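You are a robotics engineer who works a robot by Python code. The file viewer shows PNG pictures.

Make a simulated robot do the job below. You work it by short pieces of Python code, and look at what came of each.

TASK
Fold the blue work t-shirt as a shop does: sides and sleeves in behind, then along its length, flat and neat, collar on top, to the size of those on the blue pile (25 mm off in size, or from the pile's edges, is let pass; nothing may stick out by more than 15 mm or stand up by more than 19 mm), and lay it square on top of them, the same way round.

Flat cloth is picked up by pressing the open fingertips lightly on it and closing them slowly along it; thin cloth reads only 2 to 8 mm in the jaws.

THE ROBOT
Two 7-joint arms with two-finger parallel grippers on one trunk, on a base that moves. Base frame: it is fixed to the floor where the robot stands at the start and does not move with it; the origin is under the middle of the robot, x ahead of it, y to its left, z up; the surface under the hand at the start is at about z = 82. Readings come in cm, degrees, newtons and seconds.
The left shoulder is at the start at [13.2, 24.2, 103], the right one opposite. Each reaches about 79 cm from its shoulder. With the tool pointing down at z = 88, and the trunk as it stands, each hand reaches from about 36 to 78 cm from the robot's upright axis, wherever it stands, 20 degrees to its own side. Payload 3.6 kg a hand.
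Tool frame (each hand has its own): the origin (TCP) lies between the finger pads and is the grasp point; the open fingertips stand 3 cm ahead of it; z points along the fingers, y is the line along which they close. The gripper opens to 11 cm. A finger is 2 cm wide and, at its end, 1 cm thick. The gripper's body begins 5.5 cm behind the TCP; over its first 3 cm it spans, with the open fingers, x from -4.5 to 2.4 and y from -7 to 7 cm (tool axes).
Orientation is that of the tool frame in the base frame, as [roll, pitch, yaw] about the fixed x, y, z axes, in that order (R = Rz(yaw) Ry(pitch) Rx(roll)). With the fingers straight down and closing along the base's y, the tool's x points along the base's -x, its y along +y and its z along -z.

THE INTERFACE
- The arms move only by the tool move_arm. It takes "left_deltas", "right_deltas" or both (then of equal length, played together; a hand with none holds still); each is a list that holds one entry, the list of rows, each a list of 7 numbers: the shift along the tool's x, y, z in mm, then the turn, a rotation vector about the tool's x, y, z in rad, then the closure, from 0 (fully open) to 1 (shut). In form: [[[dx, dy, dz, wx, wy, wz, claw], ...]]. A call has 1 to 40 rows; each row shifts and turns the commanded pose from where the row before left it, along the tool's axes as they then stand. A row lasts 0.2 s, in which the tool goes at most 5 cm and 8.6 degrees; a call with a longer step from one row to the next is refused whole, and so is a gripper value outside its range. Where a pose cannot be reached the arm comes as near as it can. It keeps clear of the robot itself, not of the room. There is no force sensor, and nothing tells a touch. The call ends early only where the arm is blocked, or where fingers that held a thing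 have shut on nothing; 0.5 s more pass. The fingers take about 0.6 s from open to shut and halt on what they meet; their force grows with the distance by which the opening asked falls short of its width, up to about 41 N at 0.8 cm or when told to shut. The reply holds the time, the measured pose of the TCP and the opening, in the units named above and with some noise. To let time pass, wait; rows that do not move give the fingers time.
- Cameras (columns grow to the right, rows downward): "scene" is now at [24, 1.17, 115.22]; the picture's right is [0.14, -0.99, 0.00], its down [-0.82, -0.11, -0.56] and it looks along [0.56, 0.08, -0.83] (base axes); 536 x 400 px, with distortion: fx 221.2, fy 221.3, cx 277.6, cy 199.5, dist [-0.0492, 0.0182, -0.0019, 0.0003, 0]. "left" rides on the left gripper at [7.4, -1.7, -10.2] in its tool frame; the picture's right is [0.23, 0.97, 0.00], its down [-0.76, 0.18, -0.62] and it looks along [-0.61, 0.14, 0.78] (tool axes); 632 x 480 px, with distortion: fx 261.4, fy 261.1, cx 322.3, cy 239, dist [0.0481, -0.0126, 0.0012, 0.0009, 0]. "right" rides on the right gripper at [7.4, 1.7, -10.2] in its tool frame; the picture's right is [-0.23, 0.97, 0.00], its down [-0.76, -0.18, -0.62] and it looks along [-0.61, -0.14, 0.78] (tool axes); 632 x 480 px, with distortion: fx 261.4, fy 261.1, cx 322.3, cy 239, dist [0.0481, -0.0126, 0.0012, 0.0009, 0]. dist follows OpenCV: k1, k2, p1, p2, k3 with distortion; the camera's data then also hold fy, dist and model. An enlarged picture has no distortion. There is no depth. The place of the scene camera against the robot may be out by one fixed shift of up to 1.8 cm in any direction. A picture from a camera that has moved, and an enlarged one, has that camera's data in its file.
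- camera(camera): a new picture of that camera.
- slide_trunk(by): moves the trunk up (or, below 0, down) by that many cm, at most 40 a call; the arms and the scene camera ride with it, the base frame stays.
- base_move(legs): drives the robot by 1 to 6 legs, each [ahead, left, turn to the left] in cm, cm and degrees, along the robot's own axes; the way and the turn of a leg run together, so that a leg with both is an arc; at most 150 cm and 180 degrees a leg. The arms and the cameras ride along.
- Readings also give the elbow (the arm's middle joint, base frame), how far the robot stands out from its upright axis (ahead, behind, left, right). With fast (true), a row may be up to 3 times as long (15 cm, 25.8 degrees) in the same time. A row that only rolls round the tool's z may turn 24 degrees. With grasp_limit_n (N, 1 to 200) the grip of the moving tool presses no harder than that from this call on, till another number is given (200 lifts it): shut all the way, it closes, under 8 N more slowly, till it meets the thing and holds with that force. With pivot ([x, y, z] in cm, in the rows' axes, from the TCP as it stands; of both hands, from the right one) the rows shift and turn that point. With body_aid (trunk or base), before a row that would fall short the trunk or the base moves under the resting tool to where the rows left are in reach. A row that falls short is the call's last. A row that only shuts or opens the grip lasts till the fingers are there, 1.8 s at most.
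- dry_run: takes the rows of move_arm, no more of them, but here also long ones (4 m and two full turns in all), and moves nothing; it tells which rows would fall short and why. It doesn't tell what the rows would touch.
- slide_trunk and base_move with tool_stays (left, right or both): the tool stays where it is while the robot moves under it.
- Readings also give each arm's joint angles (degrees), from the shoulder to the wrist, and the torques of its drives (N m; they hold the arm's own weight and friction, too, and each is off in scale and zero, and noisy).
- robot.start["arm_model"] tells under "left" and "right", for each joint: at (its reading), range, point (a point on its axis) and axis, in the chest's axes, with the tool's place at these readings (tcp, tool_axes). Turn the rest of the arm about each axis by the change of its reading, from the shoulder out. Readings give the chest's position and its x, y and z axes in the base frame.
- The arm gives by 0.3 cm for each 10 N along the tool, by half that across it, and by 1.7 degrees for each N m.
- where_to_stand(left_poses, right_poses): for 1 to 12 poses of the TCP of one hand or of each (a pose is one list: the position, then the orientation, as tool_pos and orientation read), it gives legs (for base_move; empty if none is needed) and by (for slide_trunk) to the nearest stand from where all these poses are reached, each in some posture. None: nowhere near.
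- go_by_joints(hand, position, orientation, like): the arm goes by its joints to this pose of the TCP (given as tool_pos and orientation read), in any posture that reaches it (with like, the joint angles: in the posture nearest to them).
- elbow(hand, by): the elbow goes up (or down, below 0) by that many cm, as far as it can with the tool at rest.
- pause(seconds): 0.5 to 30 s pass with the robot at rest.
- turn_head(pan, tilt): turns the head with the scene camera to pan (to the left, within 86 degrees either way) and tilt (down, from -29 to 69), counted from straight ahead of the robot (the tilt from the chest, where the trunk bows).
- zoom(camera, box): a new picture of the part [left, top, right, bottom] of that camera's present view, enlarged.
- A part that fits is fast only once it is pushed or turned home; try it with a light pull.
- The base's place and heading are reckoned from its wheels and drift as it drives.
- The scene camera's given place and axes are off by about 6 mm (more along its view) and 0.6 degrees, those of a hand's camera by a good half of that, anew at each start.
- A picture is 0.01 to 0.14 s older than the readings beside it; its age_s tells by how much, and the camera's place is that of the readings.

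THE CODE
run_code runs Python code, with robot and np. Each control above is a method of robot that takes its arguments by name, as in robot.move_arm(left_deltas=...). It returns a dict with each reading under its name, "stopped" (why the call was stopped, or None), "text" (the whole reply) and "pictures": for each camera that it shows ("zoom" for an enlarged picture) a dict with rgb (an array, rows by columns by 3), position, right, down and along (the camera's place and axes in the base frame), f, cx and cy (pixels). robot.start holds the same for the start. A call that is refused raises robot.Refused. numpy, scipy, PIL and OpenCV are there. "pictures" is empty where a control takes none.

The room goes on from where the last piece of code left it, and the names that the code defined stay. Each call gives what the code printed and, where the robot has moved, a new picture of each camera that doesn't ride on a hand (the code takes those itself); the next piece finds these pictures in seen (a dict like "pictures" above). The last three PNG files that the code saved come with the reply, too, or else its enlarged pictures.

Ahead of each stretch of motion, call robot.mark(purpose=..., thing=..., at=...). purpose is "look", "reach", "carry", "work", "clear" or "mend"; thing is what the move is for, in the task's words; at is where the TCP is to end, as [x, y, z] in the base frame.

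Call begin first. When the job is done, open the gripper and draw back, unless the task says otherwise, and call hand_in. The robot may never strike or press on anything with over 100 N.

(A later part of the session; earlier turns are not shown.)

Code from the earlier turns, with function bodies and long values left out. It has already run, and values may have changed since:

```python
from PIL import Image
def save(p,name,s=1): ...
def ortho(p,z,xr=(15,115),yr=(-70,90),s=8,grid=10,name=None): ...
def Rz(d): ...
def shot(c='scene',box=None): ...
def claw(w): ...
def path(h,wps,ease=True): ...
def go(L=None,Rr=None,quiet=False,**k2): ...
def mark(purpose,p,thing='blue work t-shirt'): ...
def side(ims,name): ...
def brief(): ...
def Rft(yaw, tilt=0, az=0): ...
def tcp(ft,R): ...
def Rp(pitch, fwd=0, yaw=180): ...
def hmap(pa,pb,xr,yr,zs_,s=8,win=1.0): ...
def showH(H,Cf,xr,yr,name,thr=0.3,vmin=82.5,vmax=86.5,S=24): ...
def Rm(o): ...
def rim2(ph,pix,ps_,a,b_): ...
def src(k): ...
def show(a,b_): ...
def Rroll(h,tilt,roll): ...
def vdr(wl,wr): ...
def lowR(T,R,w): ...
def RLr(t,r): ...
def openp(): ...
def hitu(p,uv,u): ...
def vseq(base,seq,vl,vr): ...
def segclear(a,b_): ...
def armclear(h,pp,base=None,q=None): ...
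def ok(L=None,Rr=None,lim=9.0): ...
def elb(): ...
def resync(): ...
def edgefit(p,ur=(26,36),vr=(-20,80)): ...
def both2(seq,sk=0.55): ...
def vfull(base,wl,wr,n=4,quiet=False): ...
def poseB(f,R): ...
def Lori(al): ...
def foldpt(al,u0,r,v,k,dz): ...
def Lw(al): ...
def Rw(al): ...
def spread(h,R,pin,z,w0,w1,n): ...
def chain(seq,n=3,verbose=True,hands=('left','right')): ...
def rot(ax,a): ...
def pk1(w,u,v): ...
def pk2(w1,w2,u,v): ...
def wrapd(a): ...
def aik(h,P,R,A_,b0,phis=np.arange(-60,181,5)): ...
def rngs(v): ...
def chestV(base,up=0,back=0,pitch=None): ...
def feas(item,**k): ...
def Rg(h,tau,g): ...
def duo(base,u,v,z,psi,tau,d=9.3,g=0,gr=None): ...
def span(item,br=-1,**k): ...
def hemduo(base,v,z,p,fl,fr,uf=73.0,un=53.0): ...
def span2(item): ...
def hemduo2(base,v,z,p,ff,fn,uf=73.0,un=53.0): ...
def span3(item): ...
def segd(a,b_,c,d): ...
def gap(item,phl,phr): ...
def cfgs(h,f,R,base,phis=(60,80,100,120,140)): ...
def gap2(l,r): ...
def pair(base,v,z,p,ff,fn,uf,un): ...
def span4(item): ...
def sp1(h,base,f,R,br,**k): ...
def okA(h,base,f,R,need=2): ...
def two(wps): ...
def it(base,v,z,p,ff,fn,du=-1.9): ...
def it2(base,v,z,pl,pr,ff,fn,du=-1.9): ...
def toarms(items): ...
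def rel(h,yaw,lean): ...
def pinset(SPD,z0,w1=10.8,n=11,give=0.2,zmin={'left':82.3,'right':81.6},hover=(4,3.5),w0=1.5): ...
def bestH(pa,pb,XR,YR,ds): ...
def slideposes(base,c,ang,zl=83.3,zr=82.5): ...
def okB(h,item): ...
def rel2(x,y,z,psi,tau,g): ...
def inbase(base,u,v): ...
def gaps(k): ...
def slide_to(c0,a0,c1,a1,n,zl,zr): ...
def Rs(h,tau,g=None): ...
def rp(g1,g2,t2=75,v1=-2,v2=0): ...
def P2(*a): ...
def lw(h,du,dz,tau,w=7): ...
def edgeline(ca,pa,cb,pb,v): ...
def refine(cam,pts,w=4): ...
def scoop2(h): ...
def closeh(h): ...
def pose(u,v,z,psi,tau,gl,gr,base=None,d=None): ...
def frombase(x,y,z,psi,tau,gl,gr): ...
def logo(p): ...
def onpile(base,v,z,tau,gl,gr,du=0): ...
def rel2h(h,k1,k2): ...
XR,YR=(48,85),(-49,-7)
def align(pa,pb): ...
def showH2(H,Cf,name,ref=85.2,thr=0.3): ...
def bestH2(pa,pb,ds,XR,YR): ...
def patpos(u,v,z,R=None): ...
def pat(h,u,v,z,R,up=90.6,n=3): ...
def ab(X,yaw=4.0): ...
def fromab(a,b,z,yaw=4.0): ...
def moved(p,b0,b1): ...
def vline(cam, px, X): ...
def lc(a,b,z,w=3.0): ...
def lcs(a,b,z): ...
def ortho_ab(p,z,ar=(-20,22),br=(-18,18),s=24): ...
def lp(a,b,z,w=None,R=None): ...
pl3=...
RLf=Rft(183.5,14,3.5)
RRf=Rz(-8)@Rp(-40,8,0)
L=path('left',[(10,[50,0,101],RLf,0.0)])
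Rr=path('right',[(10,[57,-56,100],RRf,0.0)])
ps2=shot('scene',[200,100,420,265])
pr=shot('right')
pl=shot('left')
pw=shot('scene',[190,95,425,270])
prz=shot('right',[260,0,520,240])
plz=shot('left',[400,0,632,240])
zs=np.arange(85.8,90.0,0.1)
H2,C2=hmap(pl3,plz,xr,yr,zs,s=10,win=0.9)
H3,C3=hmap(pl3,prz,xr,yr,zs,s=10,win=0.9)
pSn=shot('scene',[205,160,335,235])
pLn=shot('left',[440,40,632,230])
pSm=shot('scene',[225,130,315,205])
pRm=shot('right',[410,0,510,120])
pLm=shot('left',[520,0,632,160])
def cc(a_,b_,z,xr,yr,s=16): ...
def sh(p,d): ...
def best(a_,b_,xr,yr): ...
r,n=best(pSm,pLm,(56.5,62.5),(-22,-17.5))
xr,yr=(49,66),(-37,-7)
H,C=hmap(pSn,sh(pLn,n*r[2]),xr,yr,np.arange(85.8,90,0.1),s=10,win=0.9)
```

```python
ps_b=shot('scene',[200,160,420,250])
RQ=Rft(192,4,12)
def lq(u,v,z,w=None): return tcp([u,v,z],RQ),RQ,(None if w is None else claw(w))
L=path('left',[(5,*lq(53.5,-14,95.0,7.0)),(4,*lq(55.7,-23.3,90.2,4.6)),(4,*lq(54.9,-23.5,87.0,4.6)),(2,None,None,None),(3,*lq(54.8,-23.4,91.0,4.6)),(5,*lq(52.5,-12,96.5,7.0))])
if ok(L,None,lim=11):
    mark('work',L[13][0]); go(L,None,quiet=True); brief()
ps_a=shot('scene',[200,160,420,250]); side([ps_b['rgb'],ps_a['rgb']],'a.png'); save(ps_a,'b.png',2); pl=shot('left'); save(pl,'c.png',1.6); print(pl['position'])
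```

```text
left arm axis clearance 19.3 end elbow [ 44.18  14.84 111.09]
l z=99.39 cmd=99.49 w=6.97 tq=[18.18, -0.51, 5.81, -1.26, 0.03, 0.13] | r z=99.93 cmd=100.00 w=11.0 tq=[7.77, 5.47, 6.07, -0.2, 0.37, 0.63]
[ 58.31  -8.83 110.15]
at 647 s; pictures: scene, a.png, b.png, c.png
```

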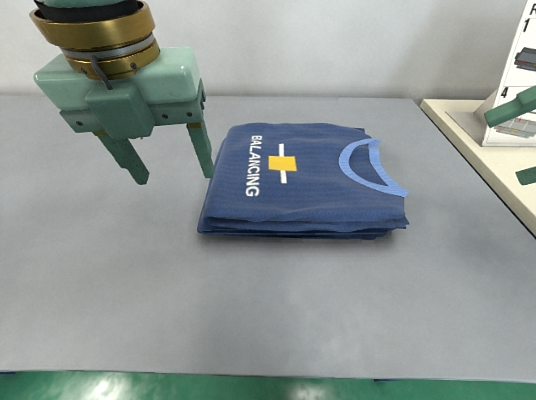

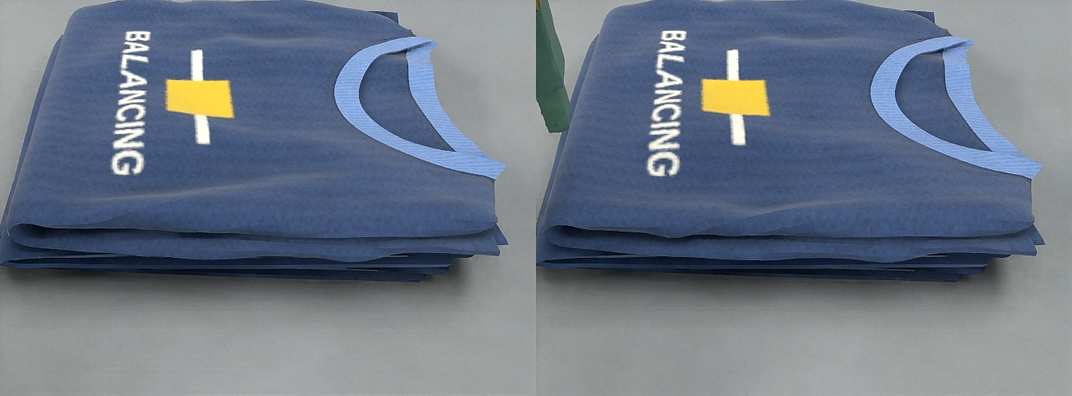

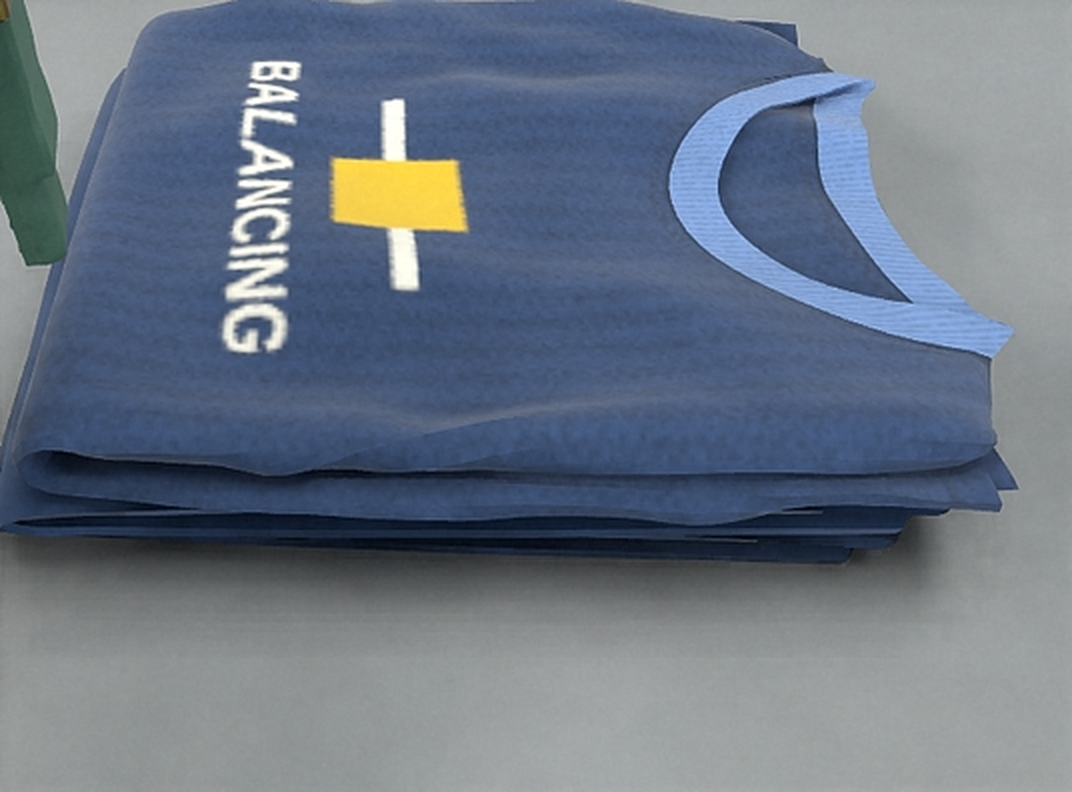

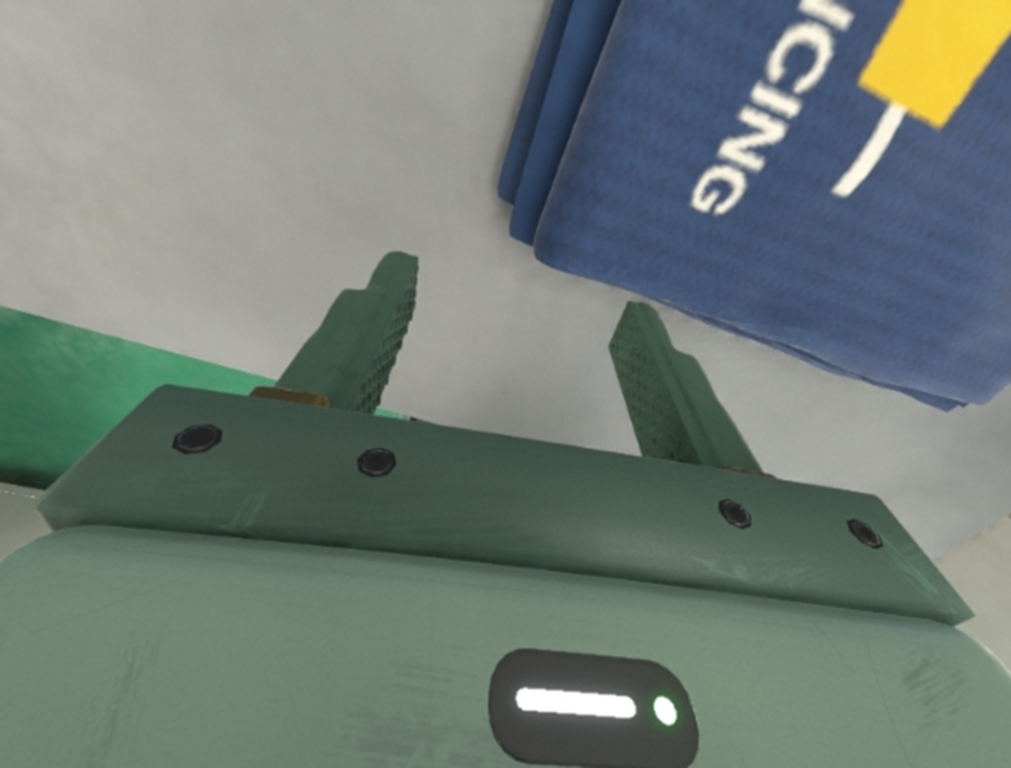

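```python
pSn=shot('scene',[205,160,365,240]); pLn=shot('left',[330,40,632,270]); pLm=shot('left',[400,0,560,160]); pSm=shot('scene',[225,130,315,205])
r,n=best(pSm,pLm,(56.5,62.5),(-22,-17.5)); print('NG S-L',r,n)
xr,yr=(49,66),(-41,-7)
H,C=hmap(pSn,sh(pLn,n*r[2]),xr,yr,np.arange(85.8,90,0.1),s=10,win=0.8); showH(H,C,xr,yr,'a.png',thr=0.22,vmin=86,vmax=89.5,S=30)
Image.fromarray(np.vstack([ortho(p,87.8,xr=xr,yr=yr,s=26,grid=2) for p in (pSn,sh(pLn,n*r[2]))])).save('b.png'); save(pLn,'c.png',1.6)
```

```text
NG S-L [ 0.81 87.35  0.6 ] [-0.55  0.84  0.  ]
at 647 s; pictures: a.png, b.png, c.png
```

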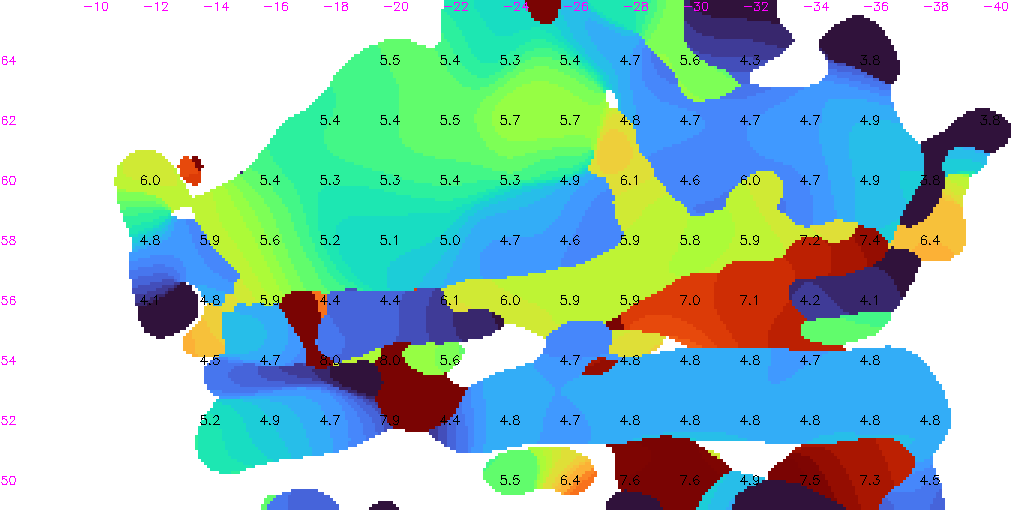

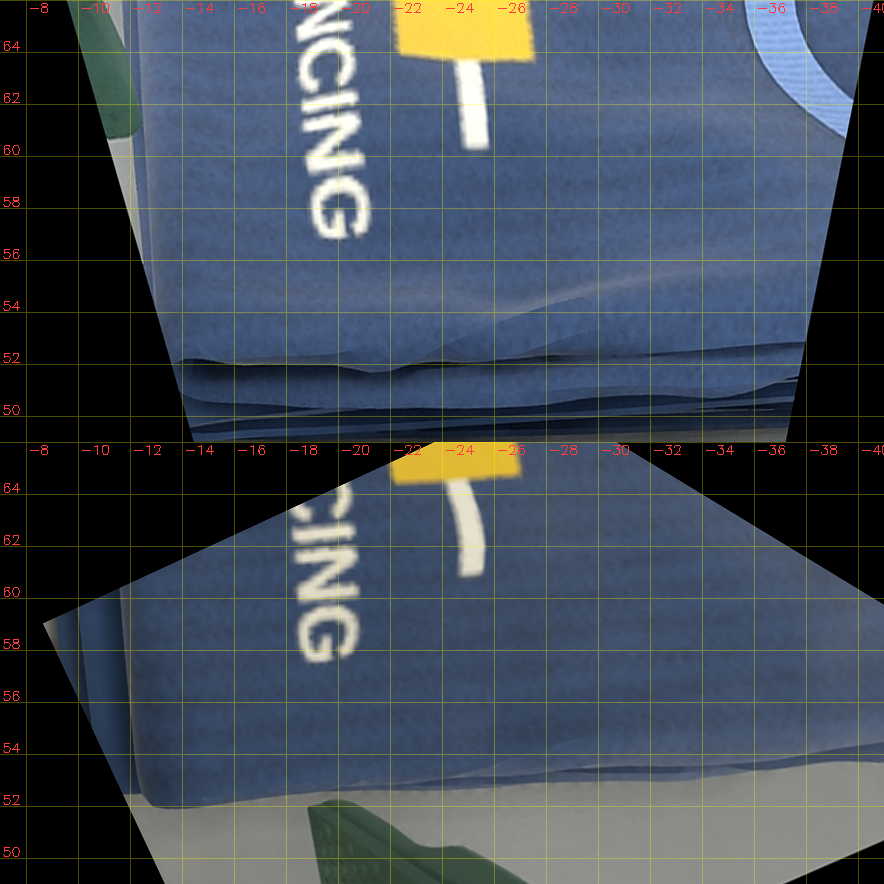

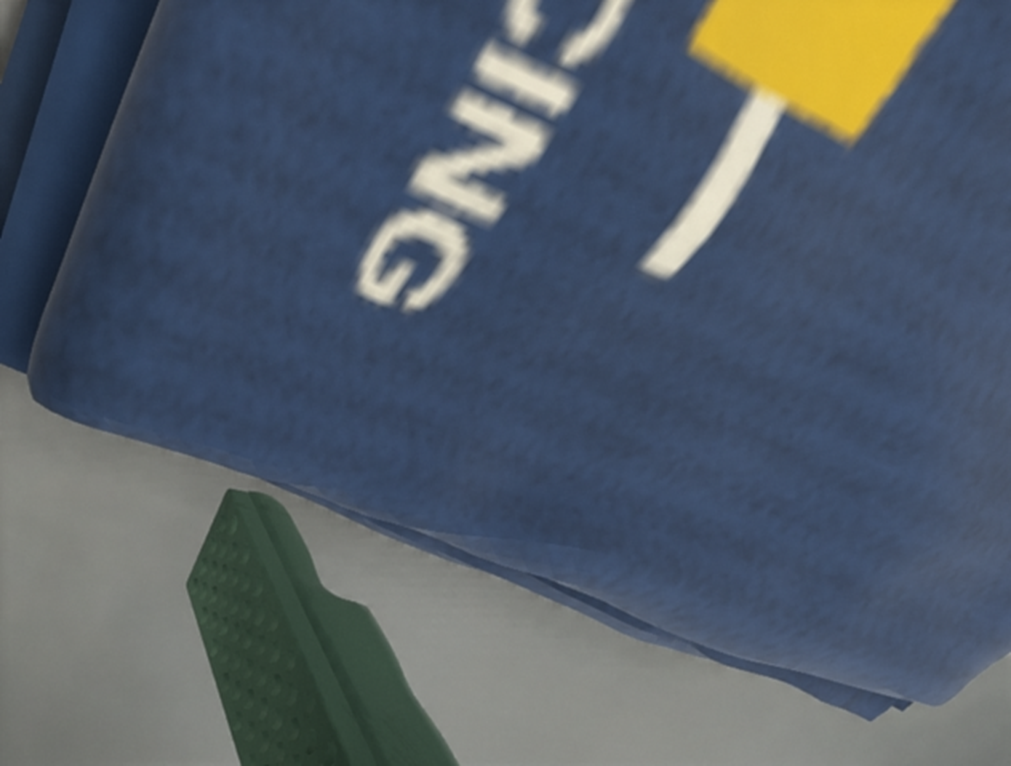

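```python
L=path('left',[(6,[50,3,103],RQ,0.0)])
if ok(L,None,lim=11):
    mark('clear',L[-1][0]); go(L,None)
save(shot('scene',[190,95,425,270]),'a.png',2)
```

```text
left arm axis clearance 23.4 end elbow [ 31.91  24.5  112.9 ]
left [ 50.01   3.14 102.82] z [ 0.07  0.01 -1.  ] x [0.98 0.2  0.07] w 10.96 q [141.3, 61.8, -90.0, 119.8, 163.6, -133.1, -61.7] tq [13.7, -5.37, 5.25, -1.64]
right [ 56.9  -55.88  99.93] z [ 0.23  0.61 -0.76] x [-0.97  0.23 -0.11] w 11.0 q [77.6, 83.8, -33.8, 117.1, 148.0, -94.4, 79.1] tq [7.48, 5.64, 5.71, -0.47]
base [  7.99 -27.35   3.5 ] chest [ 19.09 -26.57 103.37] [0.9291, -0.1906, -0.3169] trunk [-14.7, 61.6] stopped None t 648.4
left meas-cmd [ 0.01  0.14 -0.18] [-0.04 -0.31 -0.21]
right meas-cmd [-0.1   0.12 -0.07] [-0.31 -0.11 -0.07]
at 648 s; pictures: scene, a.png
```

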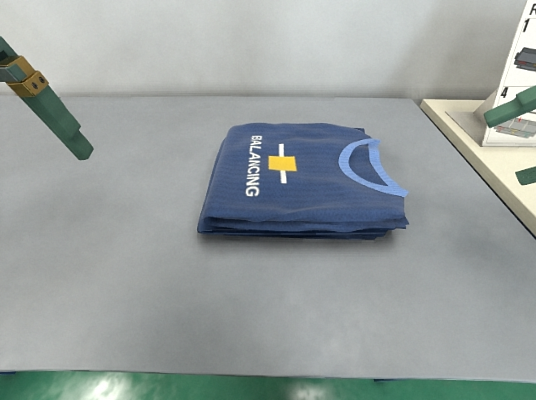

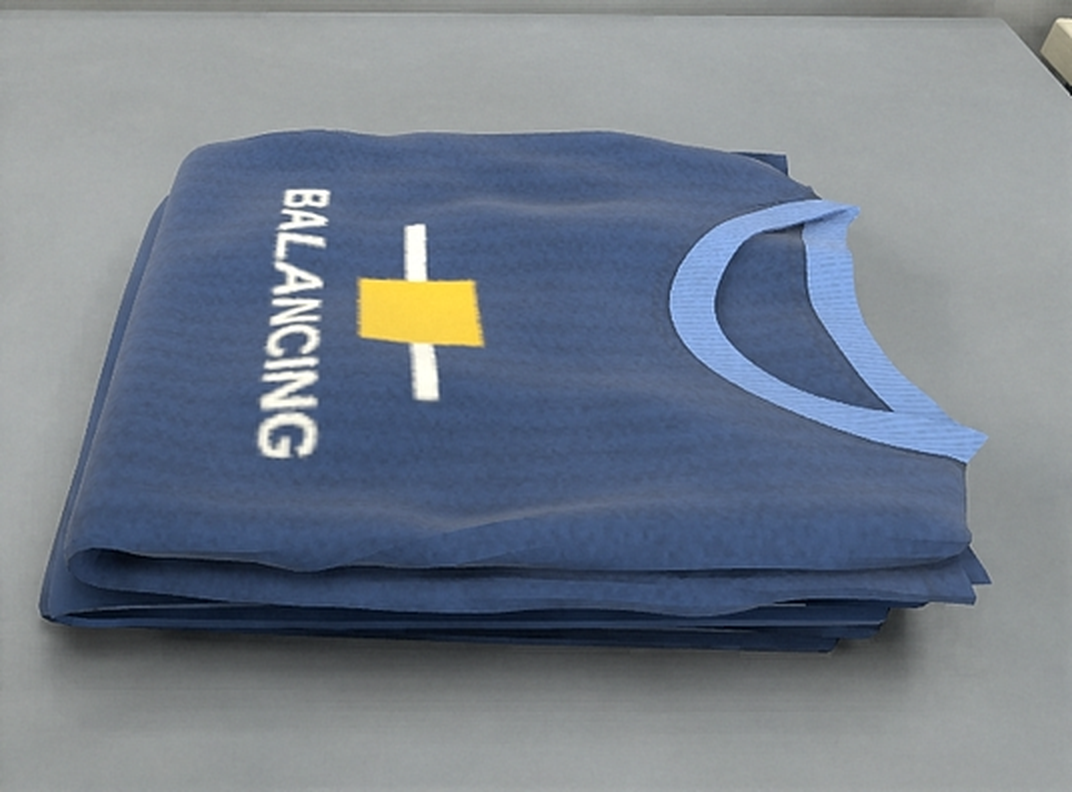

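Request:
hand_in()

```text
Handed in.
```

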